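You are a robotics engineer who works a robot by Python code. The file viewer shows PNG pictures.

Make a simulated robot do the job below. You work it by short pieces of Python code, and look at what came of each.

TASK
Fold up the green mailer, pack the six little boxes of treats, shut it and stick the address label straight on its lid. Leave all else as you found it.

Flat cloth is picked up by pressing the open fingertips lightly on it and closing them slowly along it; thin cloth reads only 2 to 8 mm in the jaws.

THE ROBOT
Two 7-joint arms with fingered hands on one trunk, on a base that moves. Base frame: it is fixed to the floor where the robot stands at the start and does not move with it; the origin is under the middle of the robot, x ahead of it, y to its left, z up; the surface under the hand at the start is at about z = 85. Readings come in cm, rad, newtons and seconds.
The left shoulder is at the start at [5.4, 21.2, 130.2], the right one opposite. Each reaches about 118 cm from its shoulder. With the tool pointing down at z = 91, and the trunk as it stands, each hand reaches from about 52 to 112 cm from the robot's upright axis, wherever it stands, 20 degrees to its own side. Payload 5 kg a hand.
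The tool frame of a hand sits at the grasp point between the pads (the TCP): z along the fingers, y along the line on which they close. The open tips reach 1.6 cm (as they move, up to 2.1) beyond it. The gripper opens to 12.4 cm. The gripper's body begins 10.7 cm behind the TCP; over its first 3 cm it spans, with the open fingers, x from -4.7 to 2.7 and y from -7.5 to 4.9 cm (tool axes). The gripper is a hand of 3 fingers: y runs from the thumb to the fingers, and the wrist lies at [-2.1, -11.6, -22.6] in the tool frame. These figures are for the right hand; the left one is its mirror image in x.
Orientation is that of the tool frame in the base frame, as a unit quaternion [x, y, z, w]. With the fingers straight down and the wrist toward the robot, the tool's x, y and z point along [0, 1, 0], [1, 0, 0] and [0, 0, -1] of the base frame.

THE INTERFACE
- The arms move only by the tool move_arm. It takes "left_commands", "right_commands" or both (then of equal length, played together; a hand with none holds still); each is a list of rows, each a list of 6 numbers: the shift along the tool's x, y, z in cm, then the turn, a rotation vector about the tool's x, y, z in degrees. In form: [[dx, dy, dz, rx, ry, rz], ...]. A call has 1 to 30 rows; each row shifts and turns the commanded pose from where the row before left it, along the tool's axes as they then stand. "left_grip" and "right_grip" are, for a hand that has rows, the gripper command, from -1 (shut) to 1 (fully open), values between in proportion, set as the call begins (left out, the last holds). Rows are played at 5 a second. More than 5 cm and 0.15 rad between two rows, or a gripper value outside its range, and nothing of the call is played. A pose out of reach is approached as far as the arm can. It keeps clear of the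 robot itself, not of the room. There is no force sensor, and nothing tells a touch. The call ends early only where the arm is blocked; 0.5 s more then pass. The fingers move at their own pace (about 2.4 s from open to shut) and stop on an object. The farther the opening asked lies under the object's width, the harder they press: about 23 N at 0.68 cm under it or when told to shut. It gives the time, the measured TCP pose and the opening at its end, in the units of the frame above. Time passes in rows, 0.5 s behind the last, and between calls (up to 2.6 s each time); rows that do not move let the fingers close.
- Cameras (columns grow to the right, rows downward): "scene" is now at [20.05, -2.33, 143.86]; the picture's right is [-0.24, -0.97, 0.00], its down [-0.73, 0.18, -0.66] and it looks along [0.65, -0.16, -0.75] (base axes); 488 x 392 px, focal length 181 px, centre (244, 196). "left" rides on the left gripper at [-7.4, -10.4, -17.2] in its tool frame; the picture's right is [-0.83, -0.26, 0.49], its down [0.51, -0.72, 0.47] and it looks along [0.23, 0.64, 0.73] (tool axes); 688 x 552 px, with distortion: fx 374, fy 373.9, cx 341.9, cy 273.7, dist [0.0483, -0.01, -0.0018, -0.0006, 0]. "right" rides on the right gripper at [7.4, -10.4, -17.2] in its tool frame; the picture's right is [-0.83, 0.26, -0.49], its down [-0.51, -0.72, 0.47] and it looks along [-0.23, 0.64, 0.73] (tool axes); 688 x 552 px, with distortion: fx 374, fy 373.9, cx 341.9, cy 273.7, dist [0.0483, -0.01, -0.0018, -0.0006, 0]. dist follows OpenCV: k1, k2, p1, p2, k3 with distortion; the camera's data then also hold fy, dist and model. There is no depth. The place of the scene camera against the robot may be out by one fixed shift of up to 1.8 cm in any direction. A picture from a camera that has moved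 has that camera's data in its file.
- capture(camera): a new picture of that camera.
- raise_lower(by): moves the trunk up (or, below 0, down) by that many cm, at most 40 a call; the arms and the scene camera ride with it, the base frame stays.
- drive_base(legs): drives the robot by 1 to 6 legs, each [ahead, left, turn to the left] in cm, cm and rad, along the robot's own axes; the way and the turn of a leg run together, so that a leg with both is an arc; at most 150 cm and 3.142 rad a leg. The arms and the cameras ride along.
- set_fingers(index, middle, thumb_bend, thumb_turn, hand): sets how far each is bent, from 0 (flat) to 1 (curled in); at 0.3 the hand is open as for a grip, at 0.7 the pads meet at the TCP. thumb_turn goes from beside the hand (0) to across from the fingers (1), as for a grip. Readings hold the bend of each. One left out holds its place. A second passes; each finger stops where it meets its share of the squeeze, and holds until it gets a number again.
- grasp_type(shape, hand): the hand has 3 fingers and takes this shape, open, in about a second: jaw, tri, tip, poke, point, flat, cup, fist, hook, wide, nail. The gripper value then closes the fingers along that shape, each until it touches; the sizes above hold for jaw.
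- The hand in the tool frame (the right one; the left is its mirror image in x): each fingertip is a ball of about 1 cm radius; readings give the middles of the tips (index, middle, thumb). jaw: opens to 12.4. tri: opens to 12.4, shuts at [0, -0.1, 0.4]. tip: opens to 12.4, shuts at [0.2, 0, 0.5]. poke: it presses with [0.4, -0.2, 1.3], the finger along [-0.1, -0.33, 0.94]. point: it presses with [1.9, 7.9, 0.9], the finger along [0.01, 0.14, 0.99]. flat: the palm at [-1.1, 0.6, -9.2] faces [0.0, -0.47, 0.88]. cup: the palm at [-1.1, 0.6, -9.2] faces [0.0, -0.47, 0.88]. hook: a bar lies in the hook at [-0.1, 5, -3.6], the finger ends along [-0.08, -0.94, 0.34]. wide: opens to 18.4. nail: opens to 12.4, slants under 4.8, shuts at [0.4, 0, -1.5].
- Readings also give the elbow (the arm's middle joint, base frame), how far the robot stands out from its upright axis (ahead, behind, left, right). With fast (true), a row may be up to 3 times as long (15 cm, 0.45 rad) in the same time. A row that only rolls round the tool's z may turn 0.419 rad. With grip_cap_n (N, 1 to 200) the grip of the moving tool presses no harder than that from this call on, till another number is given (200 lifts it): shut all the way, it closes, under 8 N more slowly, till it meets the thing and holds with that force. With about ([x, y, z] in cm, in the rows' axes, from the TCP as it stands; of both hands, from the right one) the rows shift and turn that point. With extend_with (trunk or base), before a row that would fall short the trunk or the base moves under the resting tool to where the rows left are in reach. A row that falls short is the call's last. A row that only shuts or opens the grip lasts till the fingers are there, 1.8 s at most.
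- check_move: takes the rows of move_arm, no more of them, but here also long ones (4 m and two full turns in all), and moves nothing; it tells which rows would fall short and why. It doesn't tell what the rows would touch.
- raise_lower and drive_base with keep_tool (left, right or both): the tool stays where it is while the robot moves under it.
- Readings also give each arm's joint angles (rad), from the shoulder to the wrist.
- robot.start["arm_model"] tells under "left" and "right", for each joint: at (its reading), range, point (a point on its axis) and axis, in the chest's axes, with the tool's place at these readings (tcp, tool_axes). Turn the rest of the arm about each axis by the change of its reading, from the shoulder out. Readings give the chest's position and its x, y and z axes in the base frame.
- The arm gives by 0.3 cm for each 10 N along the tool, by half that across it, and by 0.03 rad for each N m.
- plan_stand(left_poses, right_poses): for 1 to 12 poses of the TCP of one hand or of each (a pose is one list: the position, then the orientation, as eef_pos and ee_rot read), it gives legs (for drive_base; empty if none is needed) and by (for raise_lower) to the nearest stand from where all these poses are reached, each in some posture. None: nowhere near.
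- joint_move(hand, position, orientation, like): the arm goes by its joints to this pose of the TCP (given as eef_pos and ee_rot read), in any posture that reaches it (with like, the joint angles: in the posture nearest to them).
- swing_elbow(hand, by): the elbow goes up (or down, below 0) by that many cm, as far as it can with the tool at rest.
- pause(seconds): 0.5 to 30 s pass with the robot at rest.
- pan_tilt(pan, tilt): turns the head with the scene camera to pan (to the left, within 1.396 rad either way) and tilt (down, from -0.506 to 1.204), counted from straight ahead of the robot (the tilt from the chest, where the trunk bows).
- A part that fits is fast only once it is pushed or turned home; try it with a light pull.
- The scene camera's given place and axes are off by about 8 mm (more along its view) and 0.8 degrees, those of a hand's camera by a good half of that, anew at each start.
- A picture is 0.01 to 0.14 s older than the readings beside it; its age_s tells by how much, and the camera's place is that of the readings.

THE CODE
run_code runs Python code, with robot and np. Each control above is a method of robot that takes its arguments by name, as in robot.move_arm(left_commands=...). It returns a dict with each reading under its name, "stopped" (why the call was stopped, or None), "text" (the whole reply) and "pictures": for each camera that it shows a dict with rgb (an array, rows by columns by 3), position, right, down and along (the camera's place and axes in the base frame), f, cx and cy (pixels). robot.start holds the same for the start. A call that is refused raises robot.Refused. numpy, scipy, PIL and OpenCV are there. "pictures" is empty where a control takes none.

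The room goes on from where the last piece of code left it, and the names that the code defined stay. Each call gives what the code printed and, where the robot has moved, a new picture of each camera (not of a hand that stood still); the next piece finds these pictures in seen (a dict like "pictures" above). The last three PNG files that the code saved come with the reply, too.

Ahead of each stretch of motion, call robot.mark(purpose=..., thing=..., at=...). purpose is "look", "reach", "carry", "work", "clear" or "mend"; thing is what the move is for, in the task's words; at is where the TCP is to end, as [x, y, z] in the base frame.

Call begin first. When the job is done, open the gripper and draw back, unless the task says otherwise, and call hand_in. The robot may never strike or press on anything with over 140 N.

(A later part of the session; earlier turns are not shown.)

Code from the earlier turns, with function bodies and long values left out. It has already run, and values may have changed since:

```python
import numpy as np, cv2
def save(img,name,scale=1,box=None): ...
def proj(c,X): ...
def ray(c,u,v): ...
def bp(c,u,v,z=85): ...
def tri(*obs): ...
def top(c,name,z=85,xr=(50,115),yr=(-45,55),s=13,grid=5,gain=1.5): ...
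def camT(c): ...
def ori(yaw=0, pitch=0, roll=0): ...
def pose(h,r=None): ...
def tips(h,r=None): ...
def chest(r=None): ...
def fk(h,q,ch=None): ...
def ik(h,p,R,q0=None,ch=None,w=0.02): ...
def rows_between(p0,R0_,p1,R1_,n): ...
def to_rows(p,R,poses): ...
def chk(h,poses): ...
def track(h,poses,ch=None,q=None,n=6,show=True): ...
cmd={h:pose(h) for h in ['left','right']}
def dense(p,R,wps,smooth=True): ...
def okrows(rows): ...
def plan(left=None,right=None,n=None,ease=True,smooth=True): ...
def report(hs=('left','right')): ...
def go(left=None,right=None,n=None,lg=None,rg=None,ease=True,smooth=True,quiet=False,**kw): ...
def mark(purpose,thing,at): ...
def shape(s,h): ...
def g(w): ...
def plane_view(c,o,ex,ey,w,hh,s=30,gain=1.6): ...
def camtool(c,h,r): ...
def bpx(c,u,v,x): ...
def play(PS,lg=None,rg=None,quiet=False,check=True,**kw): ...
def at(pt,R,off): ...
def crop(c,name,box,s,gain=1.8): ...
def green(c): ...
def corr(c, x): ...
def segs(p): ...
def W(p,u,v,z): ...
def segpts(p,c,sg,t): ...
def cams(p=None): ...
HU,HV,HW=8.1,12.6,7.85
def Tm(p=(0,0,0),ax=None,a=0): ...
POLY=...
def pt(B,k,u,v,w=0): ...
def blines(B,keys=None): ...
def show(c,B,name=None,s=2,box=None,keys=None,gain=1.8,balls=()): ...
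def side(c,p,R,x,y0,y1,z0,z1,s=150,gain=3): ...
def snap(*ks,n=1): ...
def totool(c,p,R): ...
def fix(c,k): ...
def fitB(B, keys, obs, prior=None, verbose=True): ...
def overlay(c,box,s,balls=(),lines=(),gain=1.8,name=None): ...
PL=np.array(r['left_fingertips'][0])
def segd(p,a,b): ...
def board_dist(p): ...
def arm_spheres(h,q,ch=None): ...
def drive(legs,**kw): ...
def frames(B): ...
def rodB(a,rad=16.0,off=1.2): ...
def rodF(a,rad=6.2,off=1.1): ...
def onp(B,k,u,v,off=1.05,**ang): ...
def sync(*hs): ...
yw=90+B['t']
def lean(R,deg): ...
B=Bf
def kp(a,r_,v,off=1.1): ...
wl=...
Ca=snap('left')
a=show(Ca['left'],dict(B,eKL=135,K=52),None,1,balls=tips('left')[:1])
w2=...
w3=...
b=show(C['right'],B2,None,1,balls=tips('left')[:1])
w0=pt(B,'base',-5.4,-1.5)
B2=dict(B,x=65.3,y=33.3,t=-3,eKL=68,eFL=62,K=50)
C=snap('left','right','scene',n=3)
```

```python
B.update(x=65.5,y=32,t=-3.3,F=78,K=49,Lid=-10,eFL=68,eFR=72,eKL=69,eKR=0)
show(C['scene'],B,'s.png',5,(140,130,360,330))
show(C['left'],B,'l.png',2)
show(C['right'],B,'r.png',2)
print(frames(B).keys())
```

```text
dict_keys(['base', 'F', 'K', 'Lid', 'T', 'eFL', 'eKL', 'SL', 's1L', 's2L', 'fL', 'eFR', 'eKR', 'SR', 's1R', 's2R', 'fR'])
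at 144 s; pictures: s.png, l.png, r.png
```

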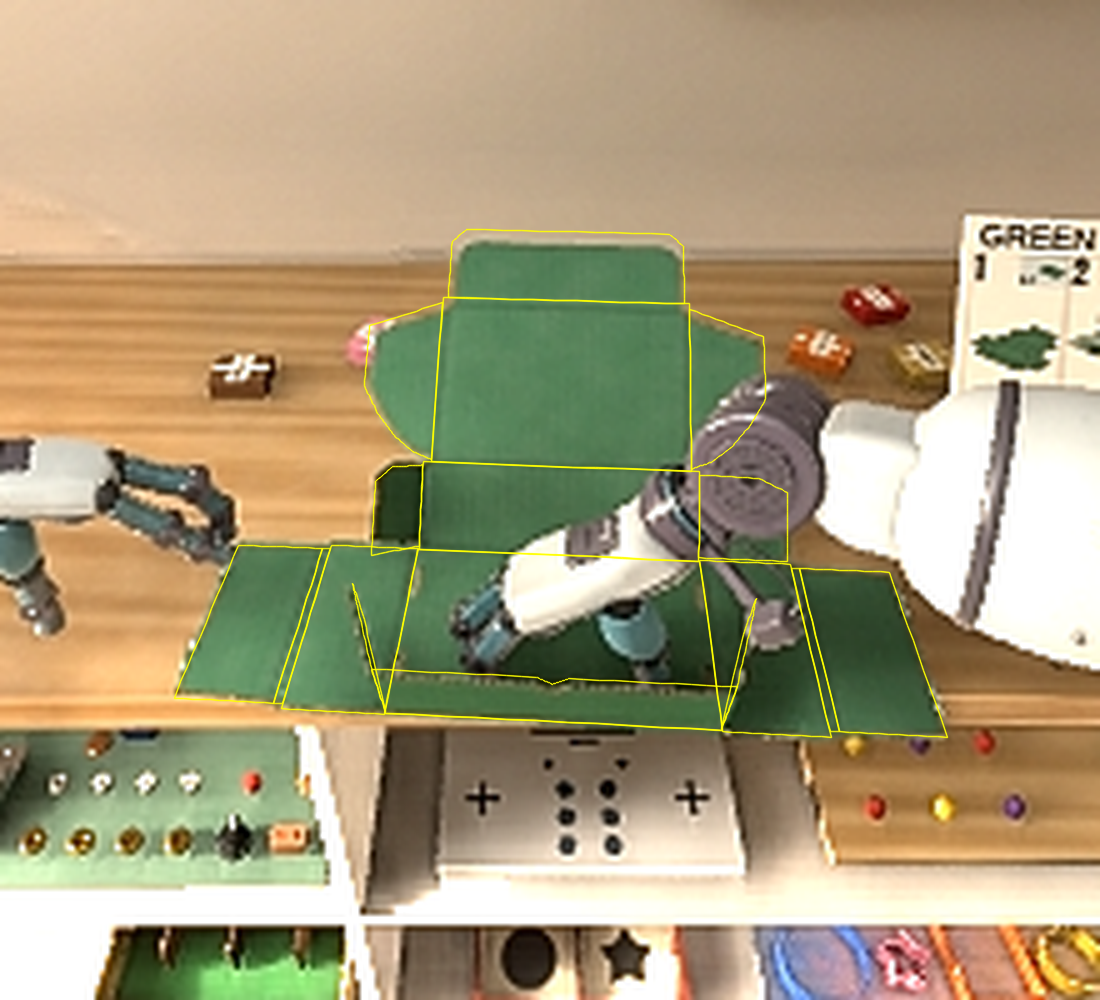

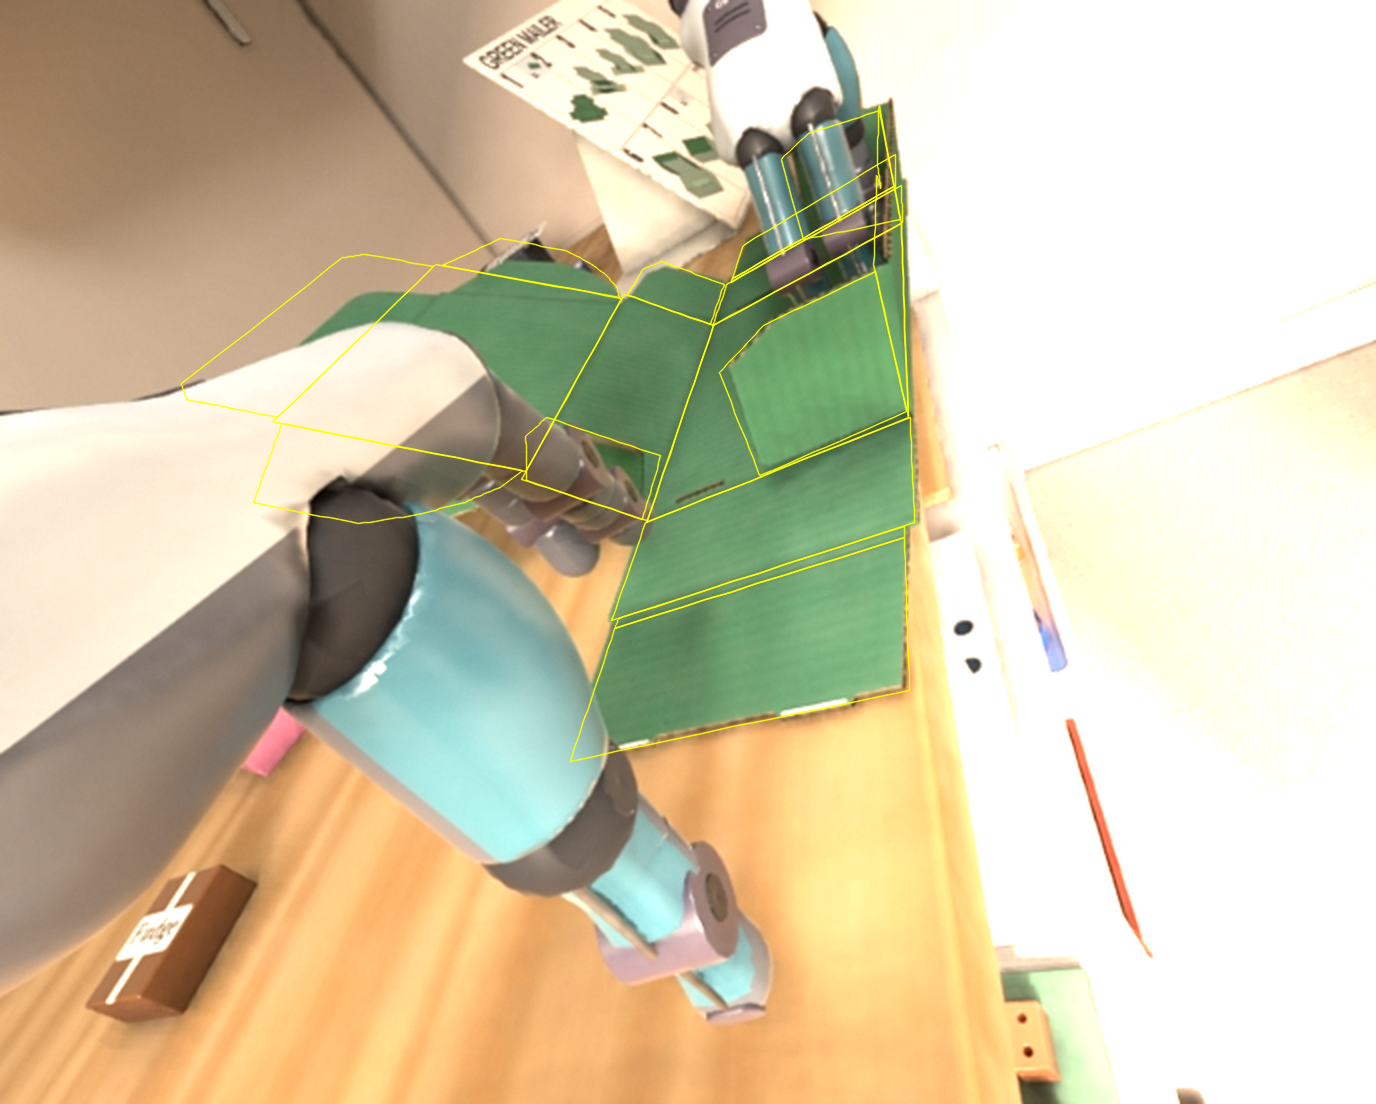

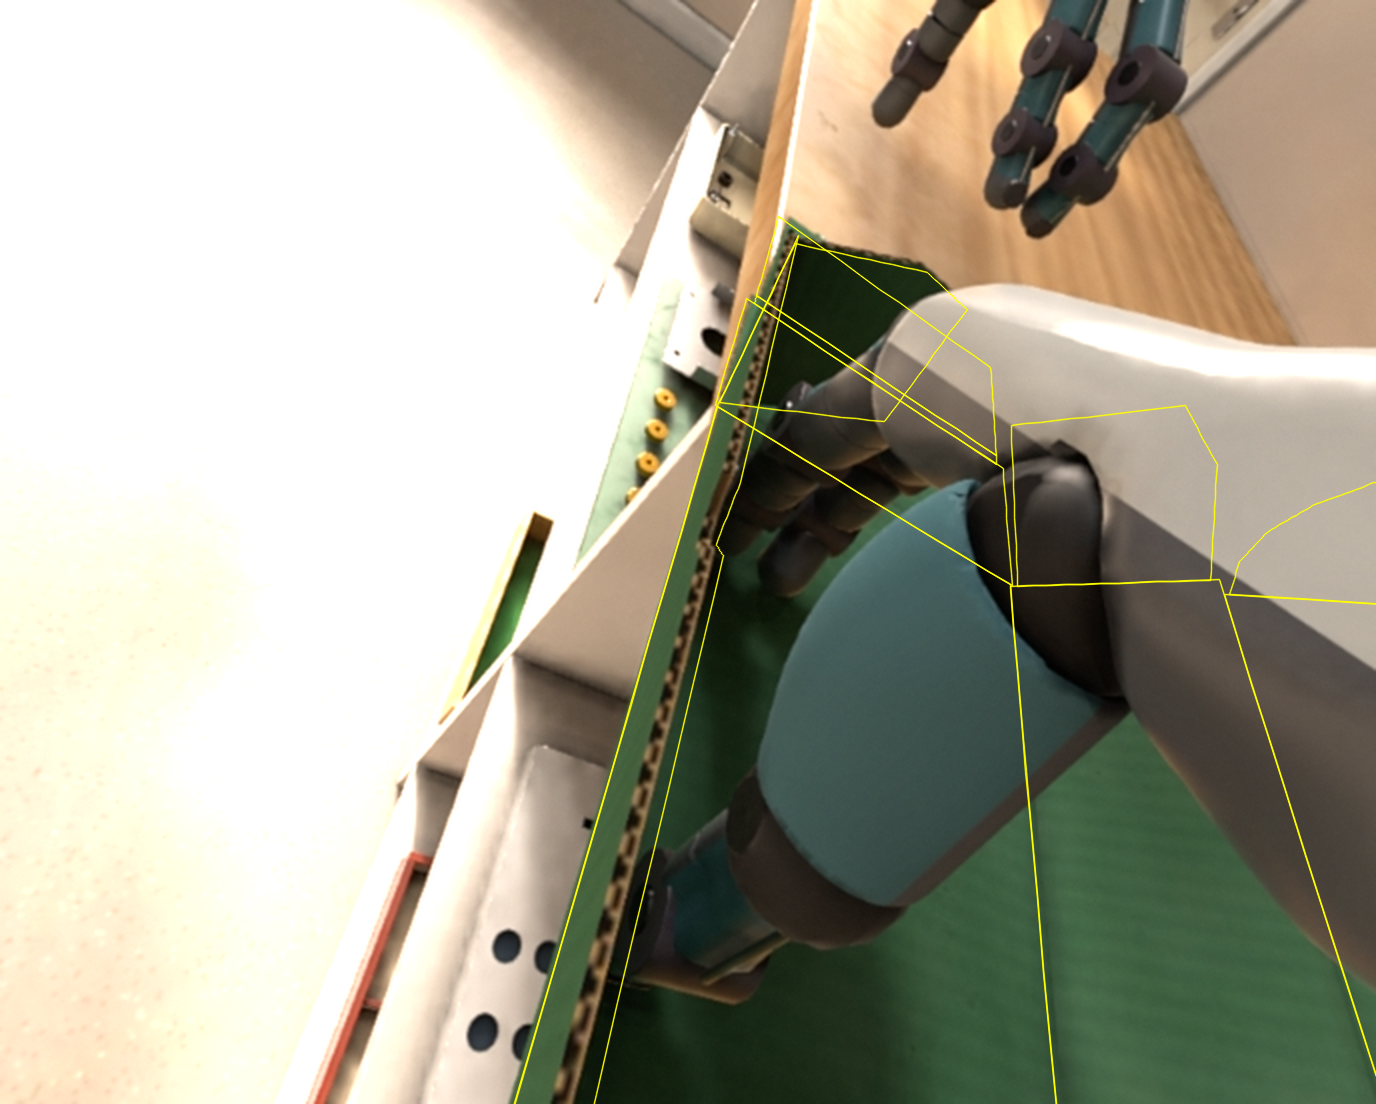

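```python
Fr=frames(B)
for k in Fr:
    print(k, Fr[k] if not isinstance(Fr[k],tuple) else [np.round(a,2).tolist() for a in Fr[k]])
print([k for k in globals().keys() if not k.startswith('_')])
```

```text
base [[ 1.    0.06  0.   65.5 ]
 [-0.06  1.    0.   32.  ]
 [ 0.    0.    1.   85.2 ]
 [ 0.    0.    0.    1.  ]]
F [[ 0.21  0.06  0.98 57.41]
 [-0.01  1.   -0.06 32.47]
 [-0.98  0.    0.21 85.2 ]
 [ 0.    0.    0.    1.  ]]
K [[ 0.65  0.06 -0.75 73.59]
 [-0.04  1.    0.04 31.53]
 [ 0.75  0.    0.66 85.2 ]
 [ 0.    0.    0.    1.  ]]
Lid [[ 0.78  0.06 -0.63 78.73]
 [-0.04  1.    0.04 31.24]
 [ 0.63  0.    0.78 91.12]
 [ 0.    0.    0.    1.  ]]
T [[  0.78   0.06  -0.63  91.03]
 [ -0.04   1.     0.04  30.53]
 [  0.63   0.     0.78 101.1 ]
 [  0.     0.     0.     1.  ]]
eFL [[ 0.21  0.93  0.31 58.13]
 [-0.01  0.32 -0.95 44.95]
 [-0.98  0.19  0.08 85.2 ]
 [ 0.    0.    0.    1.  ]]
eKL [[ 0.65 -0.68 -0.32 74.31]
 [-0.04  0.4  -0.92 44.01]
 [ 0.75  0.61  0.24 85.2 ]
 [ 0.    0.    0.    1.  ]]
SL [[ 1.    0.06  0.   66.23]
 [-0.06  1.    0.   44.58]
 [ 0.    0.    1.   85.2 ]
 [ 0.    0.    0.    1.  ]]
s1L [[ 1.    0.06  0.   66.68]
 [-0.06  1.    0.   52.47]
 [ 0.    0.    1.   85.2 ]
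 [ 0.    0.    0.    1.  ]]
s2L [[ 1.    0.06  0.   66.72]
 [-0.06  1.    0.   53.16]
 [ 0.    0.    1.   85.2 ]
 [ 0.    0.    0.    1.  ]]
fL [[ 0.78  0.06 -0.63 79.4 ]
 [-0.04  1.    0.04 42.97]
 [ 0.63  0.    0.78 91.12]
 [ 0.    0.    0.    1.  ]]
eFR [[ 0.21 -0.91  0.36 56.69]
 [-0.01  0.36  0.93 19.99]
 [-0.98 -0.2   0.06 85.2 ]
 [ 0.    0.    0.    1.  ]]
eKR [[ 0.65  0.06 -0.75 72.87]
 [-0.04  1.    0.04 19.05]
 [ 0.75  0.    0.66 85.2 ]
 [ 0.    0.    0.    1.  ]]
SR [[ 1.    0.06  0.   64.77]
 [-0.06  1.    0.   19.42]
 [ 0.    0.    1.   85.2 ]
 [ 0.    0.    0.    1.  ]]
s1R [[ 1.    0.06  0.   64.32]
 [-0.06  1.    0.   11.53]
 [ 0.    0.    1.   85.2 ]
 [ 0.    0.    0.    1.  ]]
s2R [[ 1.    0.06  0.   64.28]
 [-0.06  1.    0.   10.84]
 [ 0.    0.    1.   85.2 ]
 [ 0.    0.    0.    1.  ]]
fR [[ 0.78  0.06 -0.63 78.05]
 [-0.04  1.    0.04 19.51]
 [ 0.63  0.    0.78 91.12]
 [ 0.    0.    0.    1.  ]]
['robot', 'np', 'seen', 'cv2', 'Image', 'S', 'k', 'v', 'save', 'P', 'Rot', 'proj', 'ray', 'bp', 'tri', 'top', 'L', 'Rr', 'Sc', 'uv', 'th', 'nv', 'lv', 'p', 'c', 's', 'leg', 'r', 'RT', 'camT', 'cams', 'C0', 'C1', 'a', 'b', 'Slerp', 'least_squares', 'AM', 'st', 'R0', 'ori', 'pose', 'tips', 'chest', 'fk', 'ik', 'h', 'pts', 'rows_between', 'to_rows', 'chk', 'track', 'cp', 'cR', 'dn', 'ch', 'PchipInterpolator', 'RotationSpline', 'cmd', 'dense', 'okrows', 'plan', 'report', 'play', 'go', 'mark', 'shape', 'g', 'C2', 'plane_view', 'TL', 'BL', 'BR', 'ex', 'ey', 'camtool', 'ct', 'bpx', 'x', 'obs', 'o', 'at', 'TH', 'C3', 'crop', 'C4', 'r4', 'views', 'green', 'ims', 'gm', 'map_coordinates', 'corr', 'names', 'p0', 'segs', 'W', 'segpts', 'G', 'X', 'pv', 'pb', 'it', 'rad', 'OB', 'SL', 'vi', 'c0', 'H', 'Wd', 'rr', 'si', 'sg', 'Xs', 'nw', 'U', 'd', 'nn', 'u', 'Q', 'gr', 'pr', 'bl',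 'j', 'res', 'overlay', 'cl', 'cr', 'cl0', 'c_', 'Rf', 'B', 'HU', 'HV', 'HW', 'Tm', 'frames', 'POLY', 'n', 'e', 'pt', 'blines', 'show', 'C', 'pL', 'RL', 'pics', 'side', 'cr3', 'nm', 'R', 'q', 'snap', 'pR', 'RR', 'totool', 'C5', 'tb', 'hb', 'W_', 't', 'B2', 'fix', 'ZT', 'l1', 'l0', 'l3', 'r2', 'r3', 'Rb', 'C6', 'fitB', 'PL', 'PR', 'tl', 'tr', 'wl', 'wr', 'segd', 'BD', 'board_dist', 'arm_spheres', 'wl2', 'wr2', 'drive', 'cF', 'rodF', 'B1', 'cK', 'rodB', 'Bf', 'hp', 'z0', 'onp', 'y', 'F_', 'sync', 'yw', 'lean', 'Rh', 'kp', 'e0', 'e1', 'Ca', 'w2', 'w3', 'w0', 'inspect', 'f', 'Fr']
at 144 s; pictures: none, as the robot has not moved
```

```python
for k in POLY: print(k, np.round(np.array(POLY[k]),2).tolist())
print(HU,HV,HW)
show(C['left'],B,'l.png',5,(270,30,490,270))
show(C['left'],B,'l2.png',5,(270,200,490,400))
```

```text
base [[-8.1, -12.6], [-8.1, 12.6], [8.1, 12.6], [8.1, -12.6]]
F [[0.0, -12.5], [-7.84, -12.5], [-7.84, -1.1], [-6.8, 0.0], [-7.84, 1.1], [-7.84, 12.5], [0.0, 12.5]]
K [[0.0, -12.5], [7.85, -12.5], [7.85, 12.5], [0.0, 12.5]]
Lid [[0.0, -11.75], [15.85, -11.75], [15.85, 11.75], [0.0, 11.75]]
T [[0.0, -11.25], [5.8, -11.25], [7.1, -9.9], [7.1, 9.9], [5.8, 11.25], [0.0, 11.25]]
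eFL [[-0.3, 0.0], [-0.3, 7.75], [-6.3, 7.75], [-7.45, 5.2], [-7.55, 0.0]]
eKL [[0.3, 0.0], [0.3, 7.75], [6.3, 7.75], [7.45, 5.2], [7.55, 0.0]]
SL [[-8.2, 0.0], [-8.2, 7.9], [8.2, 7.9], [8.2, 0.0]]
s1L [[-7.75, 0.0], [-7.75, 0.7], [7.75, 0.7], [7.75, 0.0]]
s2L [[-7.75, 0.0], [-7.75, 7.75], [7.75, 7.75], [7.75, 0.0]]
fL [[0.2, 0.0], [0.9, 1.8], [2.3, 3.6], [4.3, 5.3], [6.9, 6.84], [12.8, 6.84], [15.3, 0.0]]
eFR [[-0.3, 0.0], [-0.3, -7.75], [-6.3, -7.75], [-7.45, -5.2], [-7.55, 0.0]]
eKR [[0.3, 0.0], [0.3, -7.75], [6.3, -7.75], [7.45, -5.2], [7.55, 0.0]]
SR [[-8.2, 0.0], [-8.2, -7.9], [8.2, -7.9], [8.2, 0.0]]
s1R [[-7.75, 0.0], [-7.75, -0.7], [7.75, -0.7], [7.75, 0.0]]
s2R [[-7.75, 0.0], [-7.75, -7.75], [7.75, -7.75], [7.75, 0.0]]
fR [[0.2, 0.0], [0.9, -1.8], [2.3, -3.6], [4.3, -5.3], [6.9, -6.84], [12.8, -6.84], [15.3, 0.0]]
8.1 12.6 7.85
at 144 s; pictures: l.png, l2.png
```

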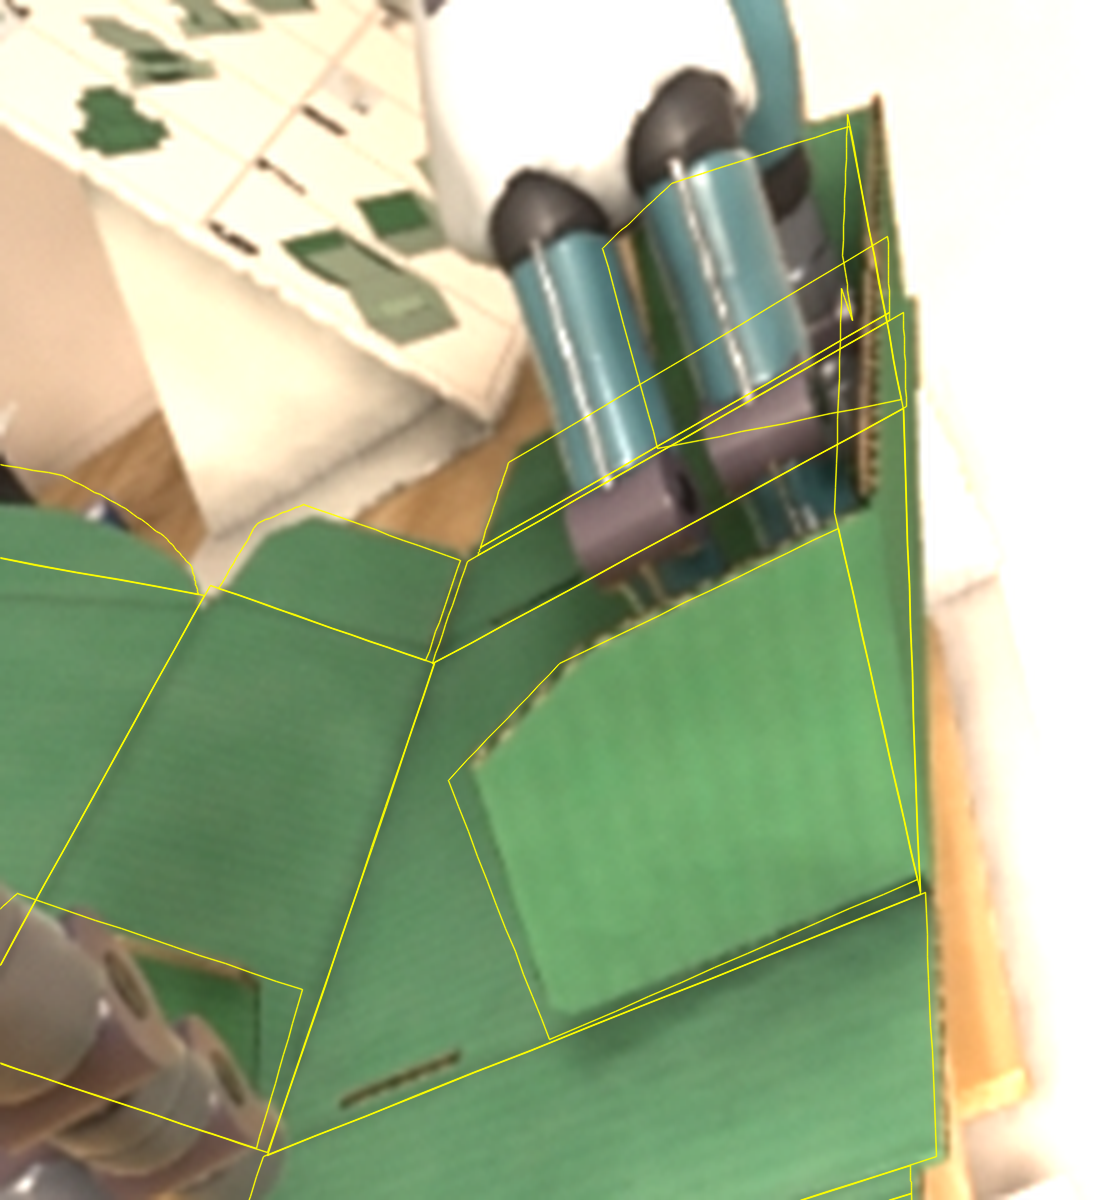

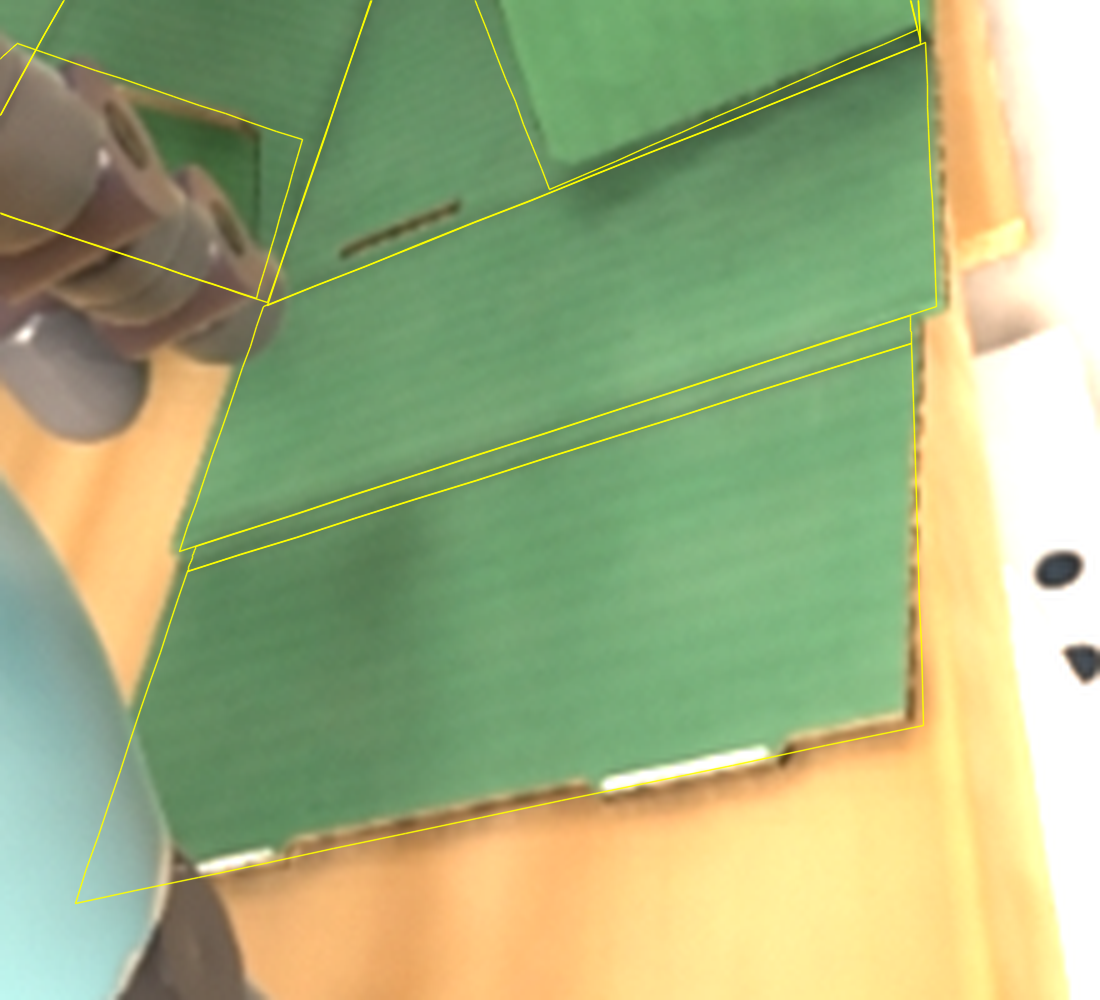

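```python
cl=C['left']; sc=C['scene']
def c1(x,y): return (270+x/5-0.5,30+y/5-0.5)
def c2(x,y): return (270+x/5-0.5,200+y/5-0.5)
def cs(x,y): return (140+x/5-0.5,130+y/5-0.5)
obs=[(cl,'SL',-8.2,7.9,*c2(946,310)),(cl,'SL',8.2,7.9,*c2(172,553)),(cl,'SR',-8.2,-7.9,*c1(915,297)),
(cl,'F',-7.84,12.5,*c1(868,505)),(cl,'F',-7.84,-12.5,*c1(877,95)),(cl,'eFL',-0.3,7.75,*c1(555,1020)),(cl,'eFL',-6.3,7.75,*c1(472,765)),
(cl,'eKL',0.3,7.75,*c1(260,978)),(cl,'eKR',6.3,-7.75,*c1(312,517)),(cl,'K',7.85,-12.5,*c1(212,598)),(cl,'base',4.3,12.1,*c1(400,1080)),
(sc,'T',5.8,11.25,*cs(452,255)),(sc,'T',5.8,-11.25,*cs(683,262)),(sc,'eKL',0.3,7.75,*cs(374,548)),(sc,'s2R',-7.6,-7.75,*cs(946,735)),(sc,'s2L',-7.6,7.75,*cs(176,694))]
out=fitB(B,['x','y','t','F','K','Lid','eFL','eKL'],obs)
print(out if out is not None else B)
```

```text
{'x': 65.27, 'y': 32.0, 't': -3.83, 'F': 74.61, 'K': 42.18, 'Lid': -9.35, 'eFL': 65.71, 'eKL': 68.63} res [-1.3 -0.3  2.  -1.   0.3  1.8  0.3 -0.4  0.3  1.1 -0.5  1.8 -0.7 -0.9  0.9  0.1 -0.4  0.   0.7  1.3  1.2  1.3  1.4 -0.1 -0.  -0.2 -0.4 -0.6  0.4
  1.4 -0.3  0.4]
{'x': 65.26715195776163, 'y': 32.00125103893283, 't': -3.831839790490704, 'z': 85.2, 'F': 74.6102697472, 'K': 42.1825153783641, 'Lid': -9.354953560043912, 'T': 0, 'eFL': 65.70882750984853, 'eFR': 72, 'eKL': 68.62665403999306, 'eKR': 0, 'SL': 0, 'SR': 0, 's1L': 0, 's2L': 0, 's1R': 0, 's2R': 0, 'fL': 0, 'fR': 0, 'pitch': 0, 'roll': 0}
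at 144 s; pictures: none, as the robot has not moved
```

```python
def Bw(**k):
    b=dict(B); b.update(k); return b
def bpt(u,v,w=0): return pt(B,'base',u,v,w)
def earpose(K,e,ln,a=4.5,b=5.5,back=0,key='eKL'):
    M=frames(Bw(K=K,**{key:e}))[key]
    y=M[:3,2]; z=np.array([0,0,-1.]); z=z-(z@y)*y; z/=np.linalg.norm(z)
    x=np.cross(y,z)
    fw=x if x[0]>0 else -x
    z=z*np.cos(np.radians(ln))+fw*np.sin(np.radians(ln)); x=np.cross(y,z)
    p=(M@np.array([a,b if key[-1]=='L' else -b,0,1]))[:3]
    return p-(0.45+back)*z, np.c_[x,y,z]
print(type(ori(0,0,0)), type(cmd['left'][1]))
for K,e,ln in ((42,68.6,-3),(65,85,6),(88,112,15)):
    p,R=earpose(K,e,ln); print(np.round(p,2),np.round(R,2).tolist())
```

```text
<class 'numpy.ndarray'> <class 'numpy.ndarray'>
[74.4  46.13 92.45] [[0.95, -0.3, -0.13], [-0.32, -0.92, -0.24], [-0.05, 0.27, -0.96]]
[71.23 44.69 92.04] [[0.99, -0.14, 0.1], [-0.13, -0.99, -0.05], [0.1, 0.04, -0.99]]
[69.15 42.2  90.31] [[0.92, 0.32, 0.24], [0.31, -0.95, 0.09], [0.26, -0.01, -0.97]]
at 144 s; pictures: none, as the robot has not moved
```

```python
Lw=[(np.array([69.5,57.5,99.0]),ori(-95,16,0)), earpose(42,68.6,-3,back=6.3), earpose(42,68.6,-3,back=3), earpose(42,68.6,-3)]
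Ls=[earpose(55,76,2),earpose(70,90,8),earpose(82,104,13),earpose(88,112,15)]
print(track('left',Lw+Ls))
Rh=ori(90+B['t'],0,0)
Rw=[(bpt(-4.5,-2.2,2.3),Rh),(bpt(-2.5,-4,2.0),Rh),(bpt(-2.5,-4,1.0),Rh)]
print(track('right',Rw))
print(np.round(Rw[-1][0],2))
```

```text
left [69.5 57.5 99. ] err 0.00 q [ 1.17  0.71 -0.56  1.43  1.82 -1.57 -1.19] elbow [ 31.62  85.4  106.42] wrist [ 73.14  74.6  117.49]
left [75.24 47.65 98.5 ] err 0.00 q [ 1.38  0.44 -0.7   1.09  1.78 -1.74 -1.35] elbow [ 41.54  74.29 109.3 ] wrist [ 83.71  63.01 116.93]
left [74.8  46.85 95.33] err 0.00 q [ 1.35  0.44 -0.71  1.09  1.76 -1.71 -1.38] elbow [ 40.94  73.9  107.89] wrist [ 83.27  62.21 113.76]
left [74.4  46.13 92.45] err 0.00 q [ 1.32  0.43 -0.72  1.08  1.74 -1.69 -1.41] elbow [ 40.42  73.46 106.67] wrist [ 82.87  61.49 110.88]
left [72.6  45.51 92.39] err 0.00 q [ 1.26  0.5  -0.74  1.33  1.63 -1.56 -1.28] elbow [ 37.7   76.78 105.3 ] wrist [ 77.64  59.29 113.18]
left [70.62 44.23 91.76] err 0.00 q [ 1.19  0.58 -0.77  1.6   1.4  -1.38 -0.99] elbow [ 34.51  79.8  103.84] wrist [ 70.26  55.85 114.38]
left [69.48 42.92 90.84] err 0.00 q [ 1.11  0.6  -0.78  1.76  1.14 -1.26 -0.69] elbow [ 32.09  80.84 102.07] wrist [ 64.55  53.01 113.67]
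left [69.15 42.2  90.31] err 0.00 q [ 1.07  0.6  -0.77  1.83  0.99 -1.22 -0.52] elbow [ 30.79  80.77 100.72] wrist [ 61.95  51.68 112.8 ]
[ 1.07  0.6  -0.77  1.83  0.99 -1.22 -0.52]
right [60.88 30.06 87.5 ] err 0.00 q [ 1.51  0.78 -1.45  1.8   1.6  -0.91 -0.62] elbow [ 37.1  -17.59 115.66] wrist [ 62.34  18.39 110.05]
right [62.77 28.15 87.2 ] err 0.00 q [ 1.51  0.78 -1.43  1.75  1.64 -0.93 -0.69] elbow [ 36.87 -17.86 115.7 ] wrist [ 64.24  16.47 109.75]
right [62.77 28.15 86.2 ] err 0.00 q [ 1.5   0.78 -1.44  1.74  1.64 -0.92 -0.7 ] elbow [ 36.82 -17.72 115.26] wrist [ 64.24  16.47 108.75]
[ 1.5   0.78 -1.44  1.74  1.64 -0.92 -0.7 ]
[62.77 28.15 86.2 ]
at 144 s; pictures: none, as the robot has not moved
```

```python
Lw=[(np.array([68.5,57.5,98.6]),ori(-88,18,0)), earpose(42,68.6,8,back=6.0), earpose(42,68.6,8,back=2.8), earpose(42,68.6,8)]
Rw=[(bpt(-4.5,-2.2,2.3),Rh),(bpt(-2.5,-4,1.9),Rh),(bpt(-2.5,-4,1.1),Rh),(bpt(-2.5,-4,1.05),Rh)]
print(track('left',Lw))
mark('reach','back-left ear of the mailer',Lw[-1][0])
go(left=Lw,right=Rw,n=16,lg=g(5))
C=snap('left','right','scene',n=2)
show(C['scene'],B,'s.png',5,(140,130,360,330))
show(C['left'],B,'l.png',2)
```

```text
left [68.5 57.5 98.6] err 0.00 q [ 1.09  0.75 -0.52  1.52  1.82 -1.46 -1.11] elbow [ 28.72  87.09 105.28] wrist [ 70.    75.55 116.47]
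left [74.02 47.95 98.16] err 0.00 q [ 1.27  0.53 -0.64  1.31  1.76 -1.58 -1.38] elbow [ 37.51  78.22 106.33] wrist [ 78.38  64.7  116.8 ]
left [74.18 46.99 95.11] err 0.00 q [ 1.25  0.51 -0.66  1.28  1.74 -1.56 -1.42] elbow [ 37.26  77.39 105.22] wrist [ 78.54  63.75 113.75]
left [74.32 46.16 92.45] err 0.00 q [ 1.23  0.5  -0.67  1.26  1.72 -1.54 -1.45] elbow [ 37.09  76.59 104.3 ] wrist [ 78.68  62.91 111.09]
[ 1.23  0.5  -0.67  1.26  1.72 -1.54 -1.45]
rows 16
left p [74.37 46.28 92.67] dev [0.05 0.13 0.22] rot [0.13 0.16 0.23] gap 4.87 jaw elbow [ 37.21  76.39 104.37] 
   tips [[72.56, 43.06, 92.96], [74.97, 42.65, 93.32], [75.34, 49.45, 91.34]] tool [[-0.83, 3.56, 0.59], [1.63, 3.33, 0.48], [-0.09, -3.55, 0.38]] 
   q [1.227, 0.49, -0.658, 1.253, 1.714, -1.543, -1.443]
right p [62.68 28.18 86.79] dev [-0.09  0.03  0.54] rot [ 0.71 -0.14 -0.3 ] gap 10.0 jaw elbow [ 36.59 -17.91 115.15] 
   tips [[62.15, 34.26, 86.45], [64.7, 33.87, 86.45], [62.33, 22.1, 86.28]] tool [[0.91, 6.03, 0.41], [-1.66, 5.8, 0.42], [-0.03, -6.1, 0.43]] 
   q [1.491, 0.787, -1.419, 1.751, 1.639, -0.918, -0.696]
at 149 s; pictures: scene, right, left, s.png, l.png
```

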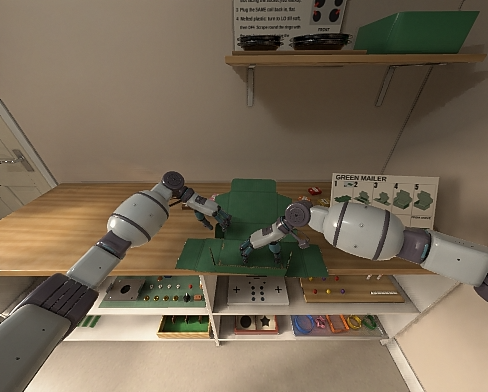

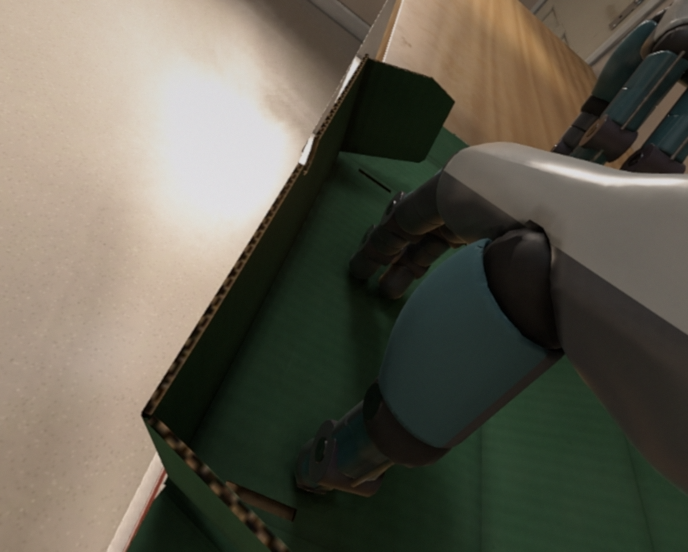

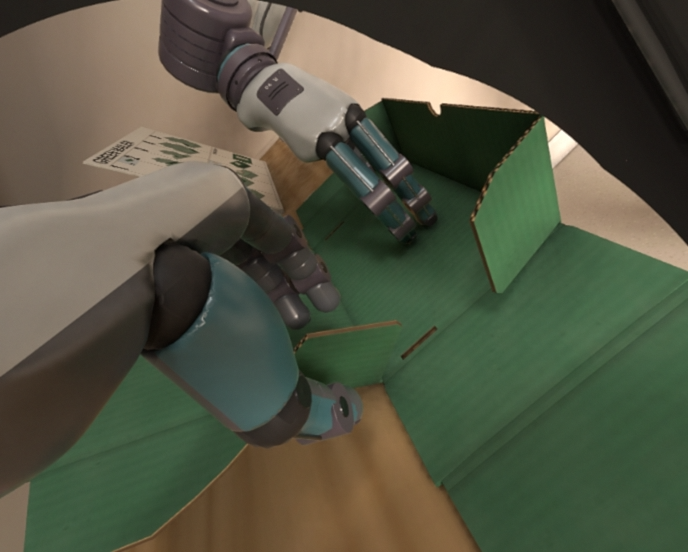

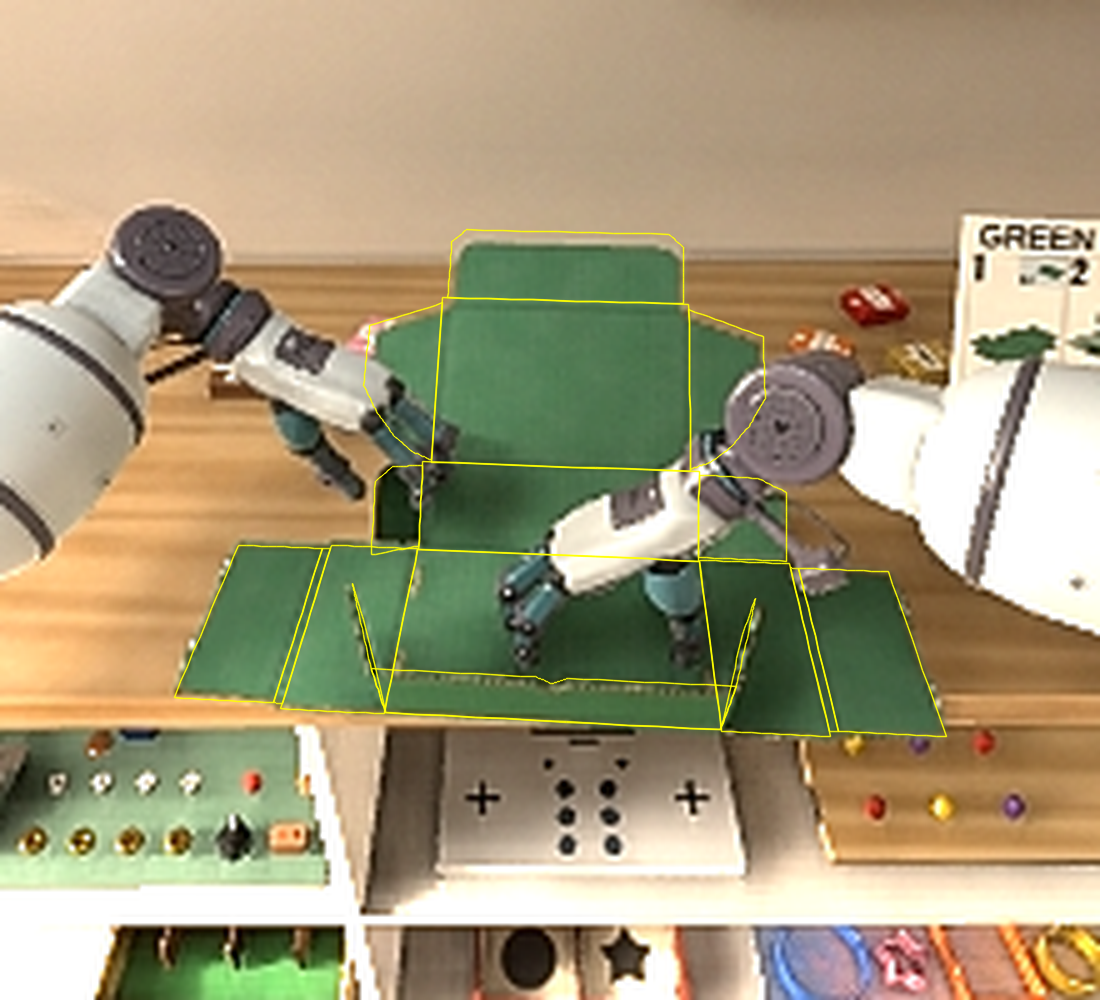

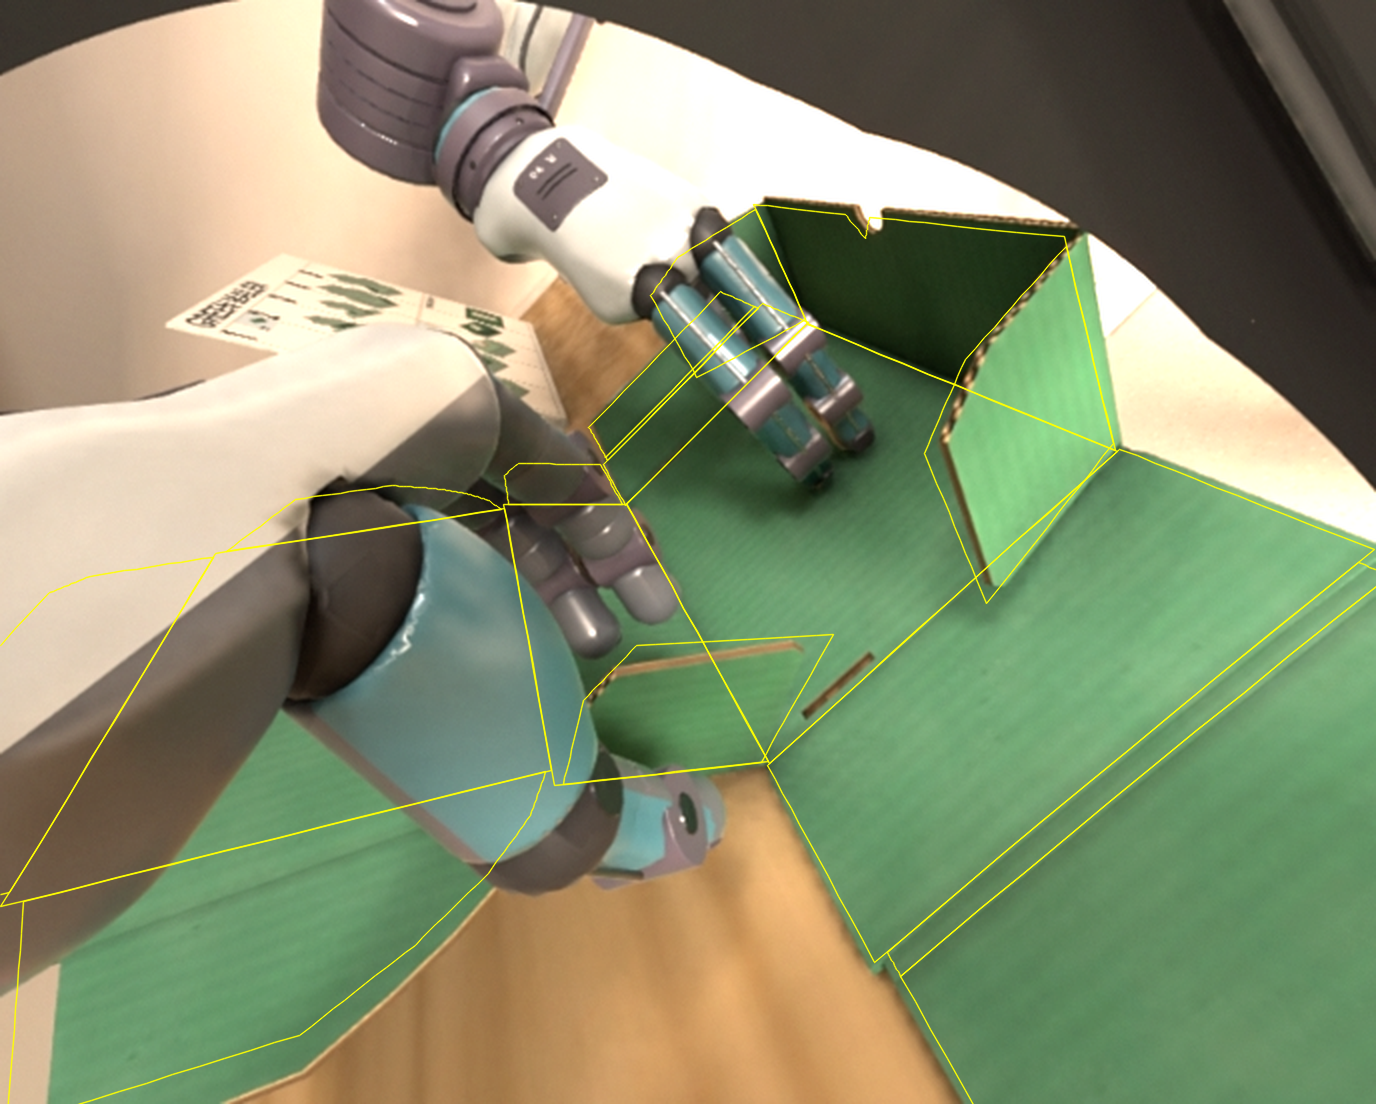

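```python
cl2=C['left']
def h2(x,y): return (x/2-0.5,y/2-0.5)
obs2=obs+[(cl2,'SL',8.2,7.9,*h2(876,973)),(cl2,'base',8.1,12.6,*h2(768,764)),(cl2,'base',-8.1,12.6,*h2(1122,448)),(cl2,'base',4.3,12.1,*h2(838,685)),
(cl2,'F',-7.84,12.5,*h2(1085,231)),(cl2,'F',-7.84,-12.5,*h2(765,199)),(cl2,'eFL',-6.3,7.75,*h2(944,440)),(cl2,'eKL',6.3,7.75,*h2(615,668)),(cl2,'eKL',0.3,7.75,*h2(808,642))]
B=fitB(B,['x','y','t','F','K','Lid','eFL','eKL'],obs2)
tp=tips('left')
show(C['left'],B,'l.png',5,(250,260,470,470))
M=frames(B)['eKL']
for t_ in tp: print(np.round(np.linalg.inv(M)@np.r_[t_,1],2))
```

```text
{'x': 65.34, 'y': 32.09, 't': -3.82, 'F': 74.81, 'K': 43.18, 'Lid': -10.76, 'eFL': 65.8, 'eKL': 68.73} res [-2.1  0.7  1.3 -0.1 -0.2  2.2 -0.8  0.6 -0.5  1.7 -1.2  2.8 -1.7  0.2  1.4  1.1 -0.8 -0.1  0.3  1.   0.6  2.   1.2 -0.1 -0.2 -0.2 -0.6 -0.4  0.1
  1.2 -0.5  0.2 -0.8 -4.8  1.3 -0.5  0.2  1.9  1.5  0.6 -0.8 -1.8 -0.1 -1.2 -0.1 -2.2 -2.4  0.4  2.1 -1.4]
[4.12 5.92 3.46 1.  ]
[6.15 4.53 3.18 1.  ]
[ 4.72  5.7  -3.67  1.  ]
at 149 s; pictures: l.png
```

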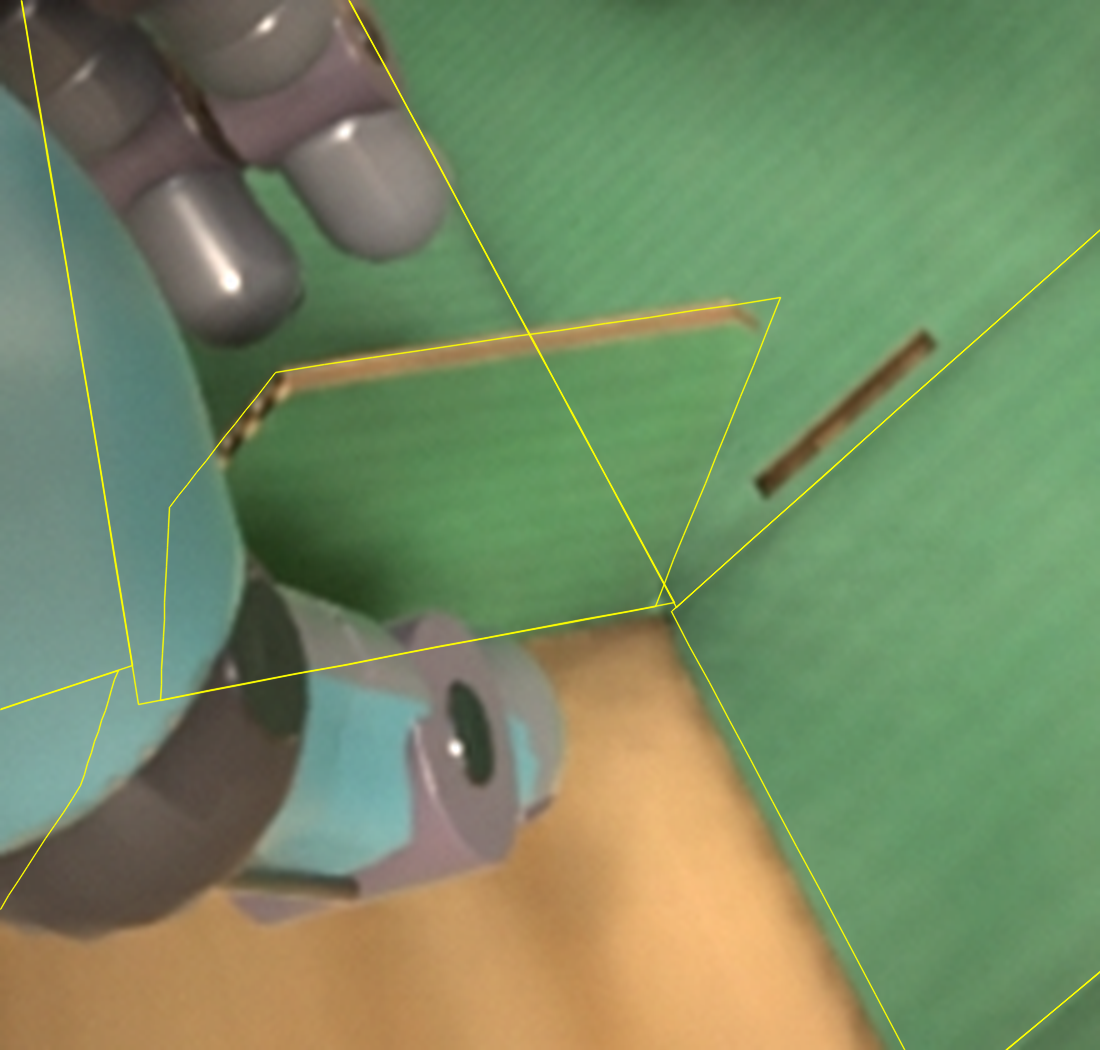

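```python
mark('work','back wall of the mailer: fold up by its ear',earpose(88,110,15,a=4.7,b=5.6)[0])
p0_=earpose(43,68.7,8,a=4.7,b=5.6)
go(left=[p0_],n=5,lg=-1,grip_cap_n=10)
Ls=[earpose(K,e,ln,a=4.7,b=5.6) for K,e,ln in ((52,73,8),(62,81,10),(72,91,12),(81,101,14),(88,110,15))]
go(left=Ls,n=14)
C=snap('left','right','scene',n=2)
B.update(K=88,eKL=110,Lid=-5)
show(C['scene'],B,'s.png',5,(140,110,360,330))
show(C['left'],B,'l.png',2)
show(C['right'],B,'r.png',2)
```

```text
rows 5
left p [74.15 46.2  92.8 ] dev [-0.1   0.01  0.15] rot [ 0.43  0.11 -0.08] gap 1.37 jaw elbow [ 37.51  76.44 104.68] 
   tips [[72.98, 45.27, 92.48], [75.11, 43.93, 92.95], [74.85, 47.9, 91.89]] tool [[-0.89, 1.13, 0.52], [1.58, 1.82, 0.55], [0.06, -2.0, 0.42]] 
   q [1.236, 0.489, -0.665, 1.251, 1.712, -1.557, -1.45]
rows 14
left p [69.1  42.39 90.75] dev [ 0.16 -0.03  0.23] rot [ 0.23 -0.1   0.04] gap 0.05 jaw elbow [ 31.    81.19 101.22] 
   tips [[68.61, 41.57, 90.11], [70.86, 42.09, 90.88], [68.93, 43.63, 90.44]] tool [[-0.84, 0.66, 0.43], [1.59, 0.78, 0.28], [0.09, -1.24, 0.37]] 
   q [1.082, 0.613, -0.773, 1.826, 1.033, -1.223, -0.562]
at 153 s; pictures: scene, left, s.png, l.png, r.png
```

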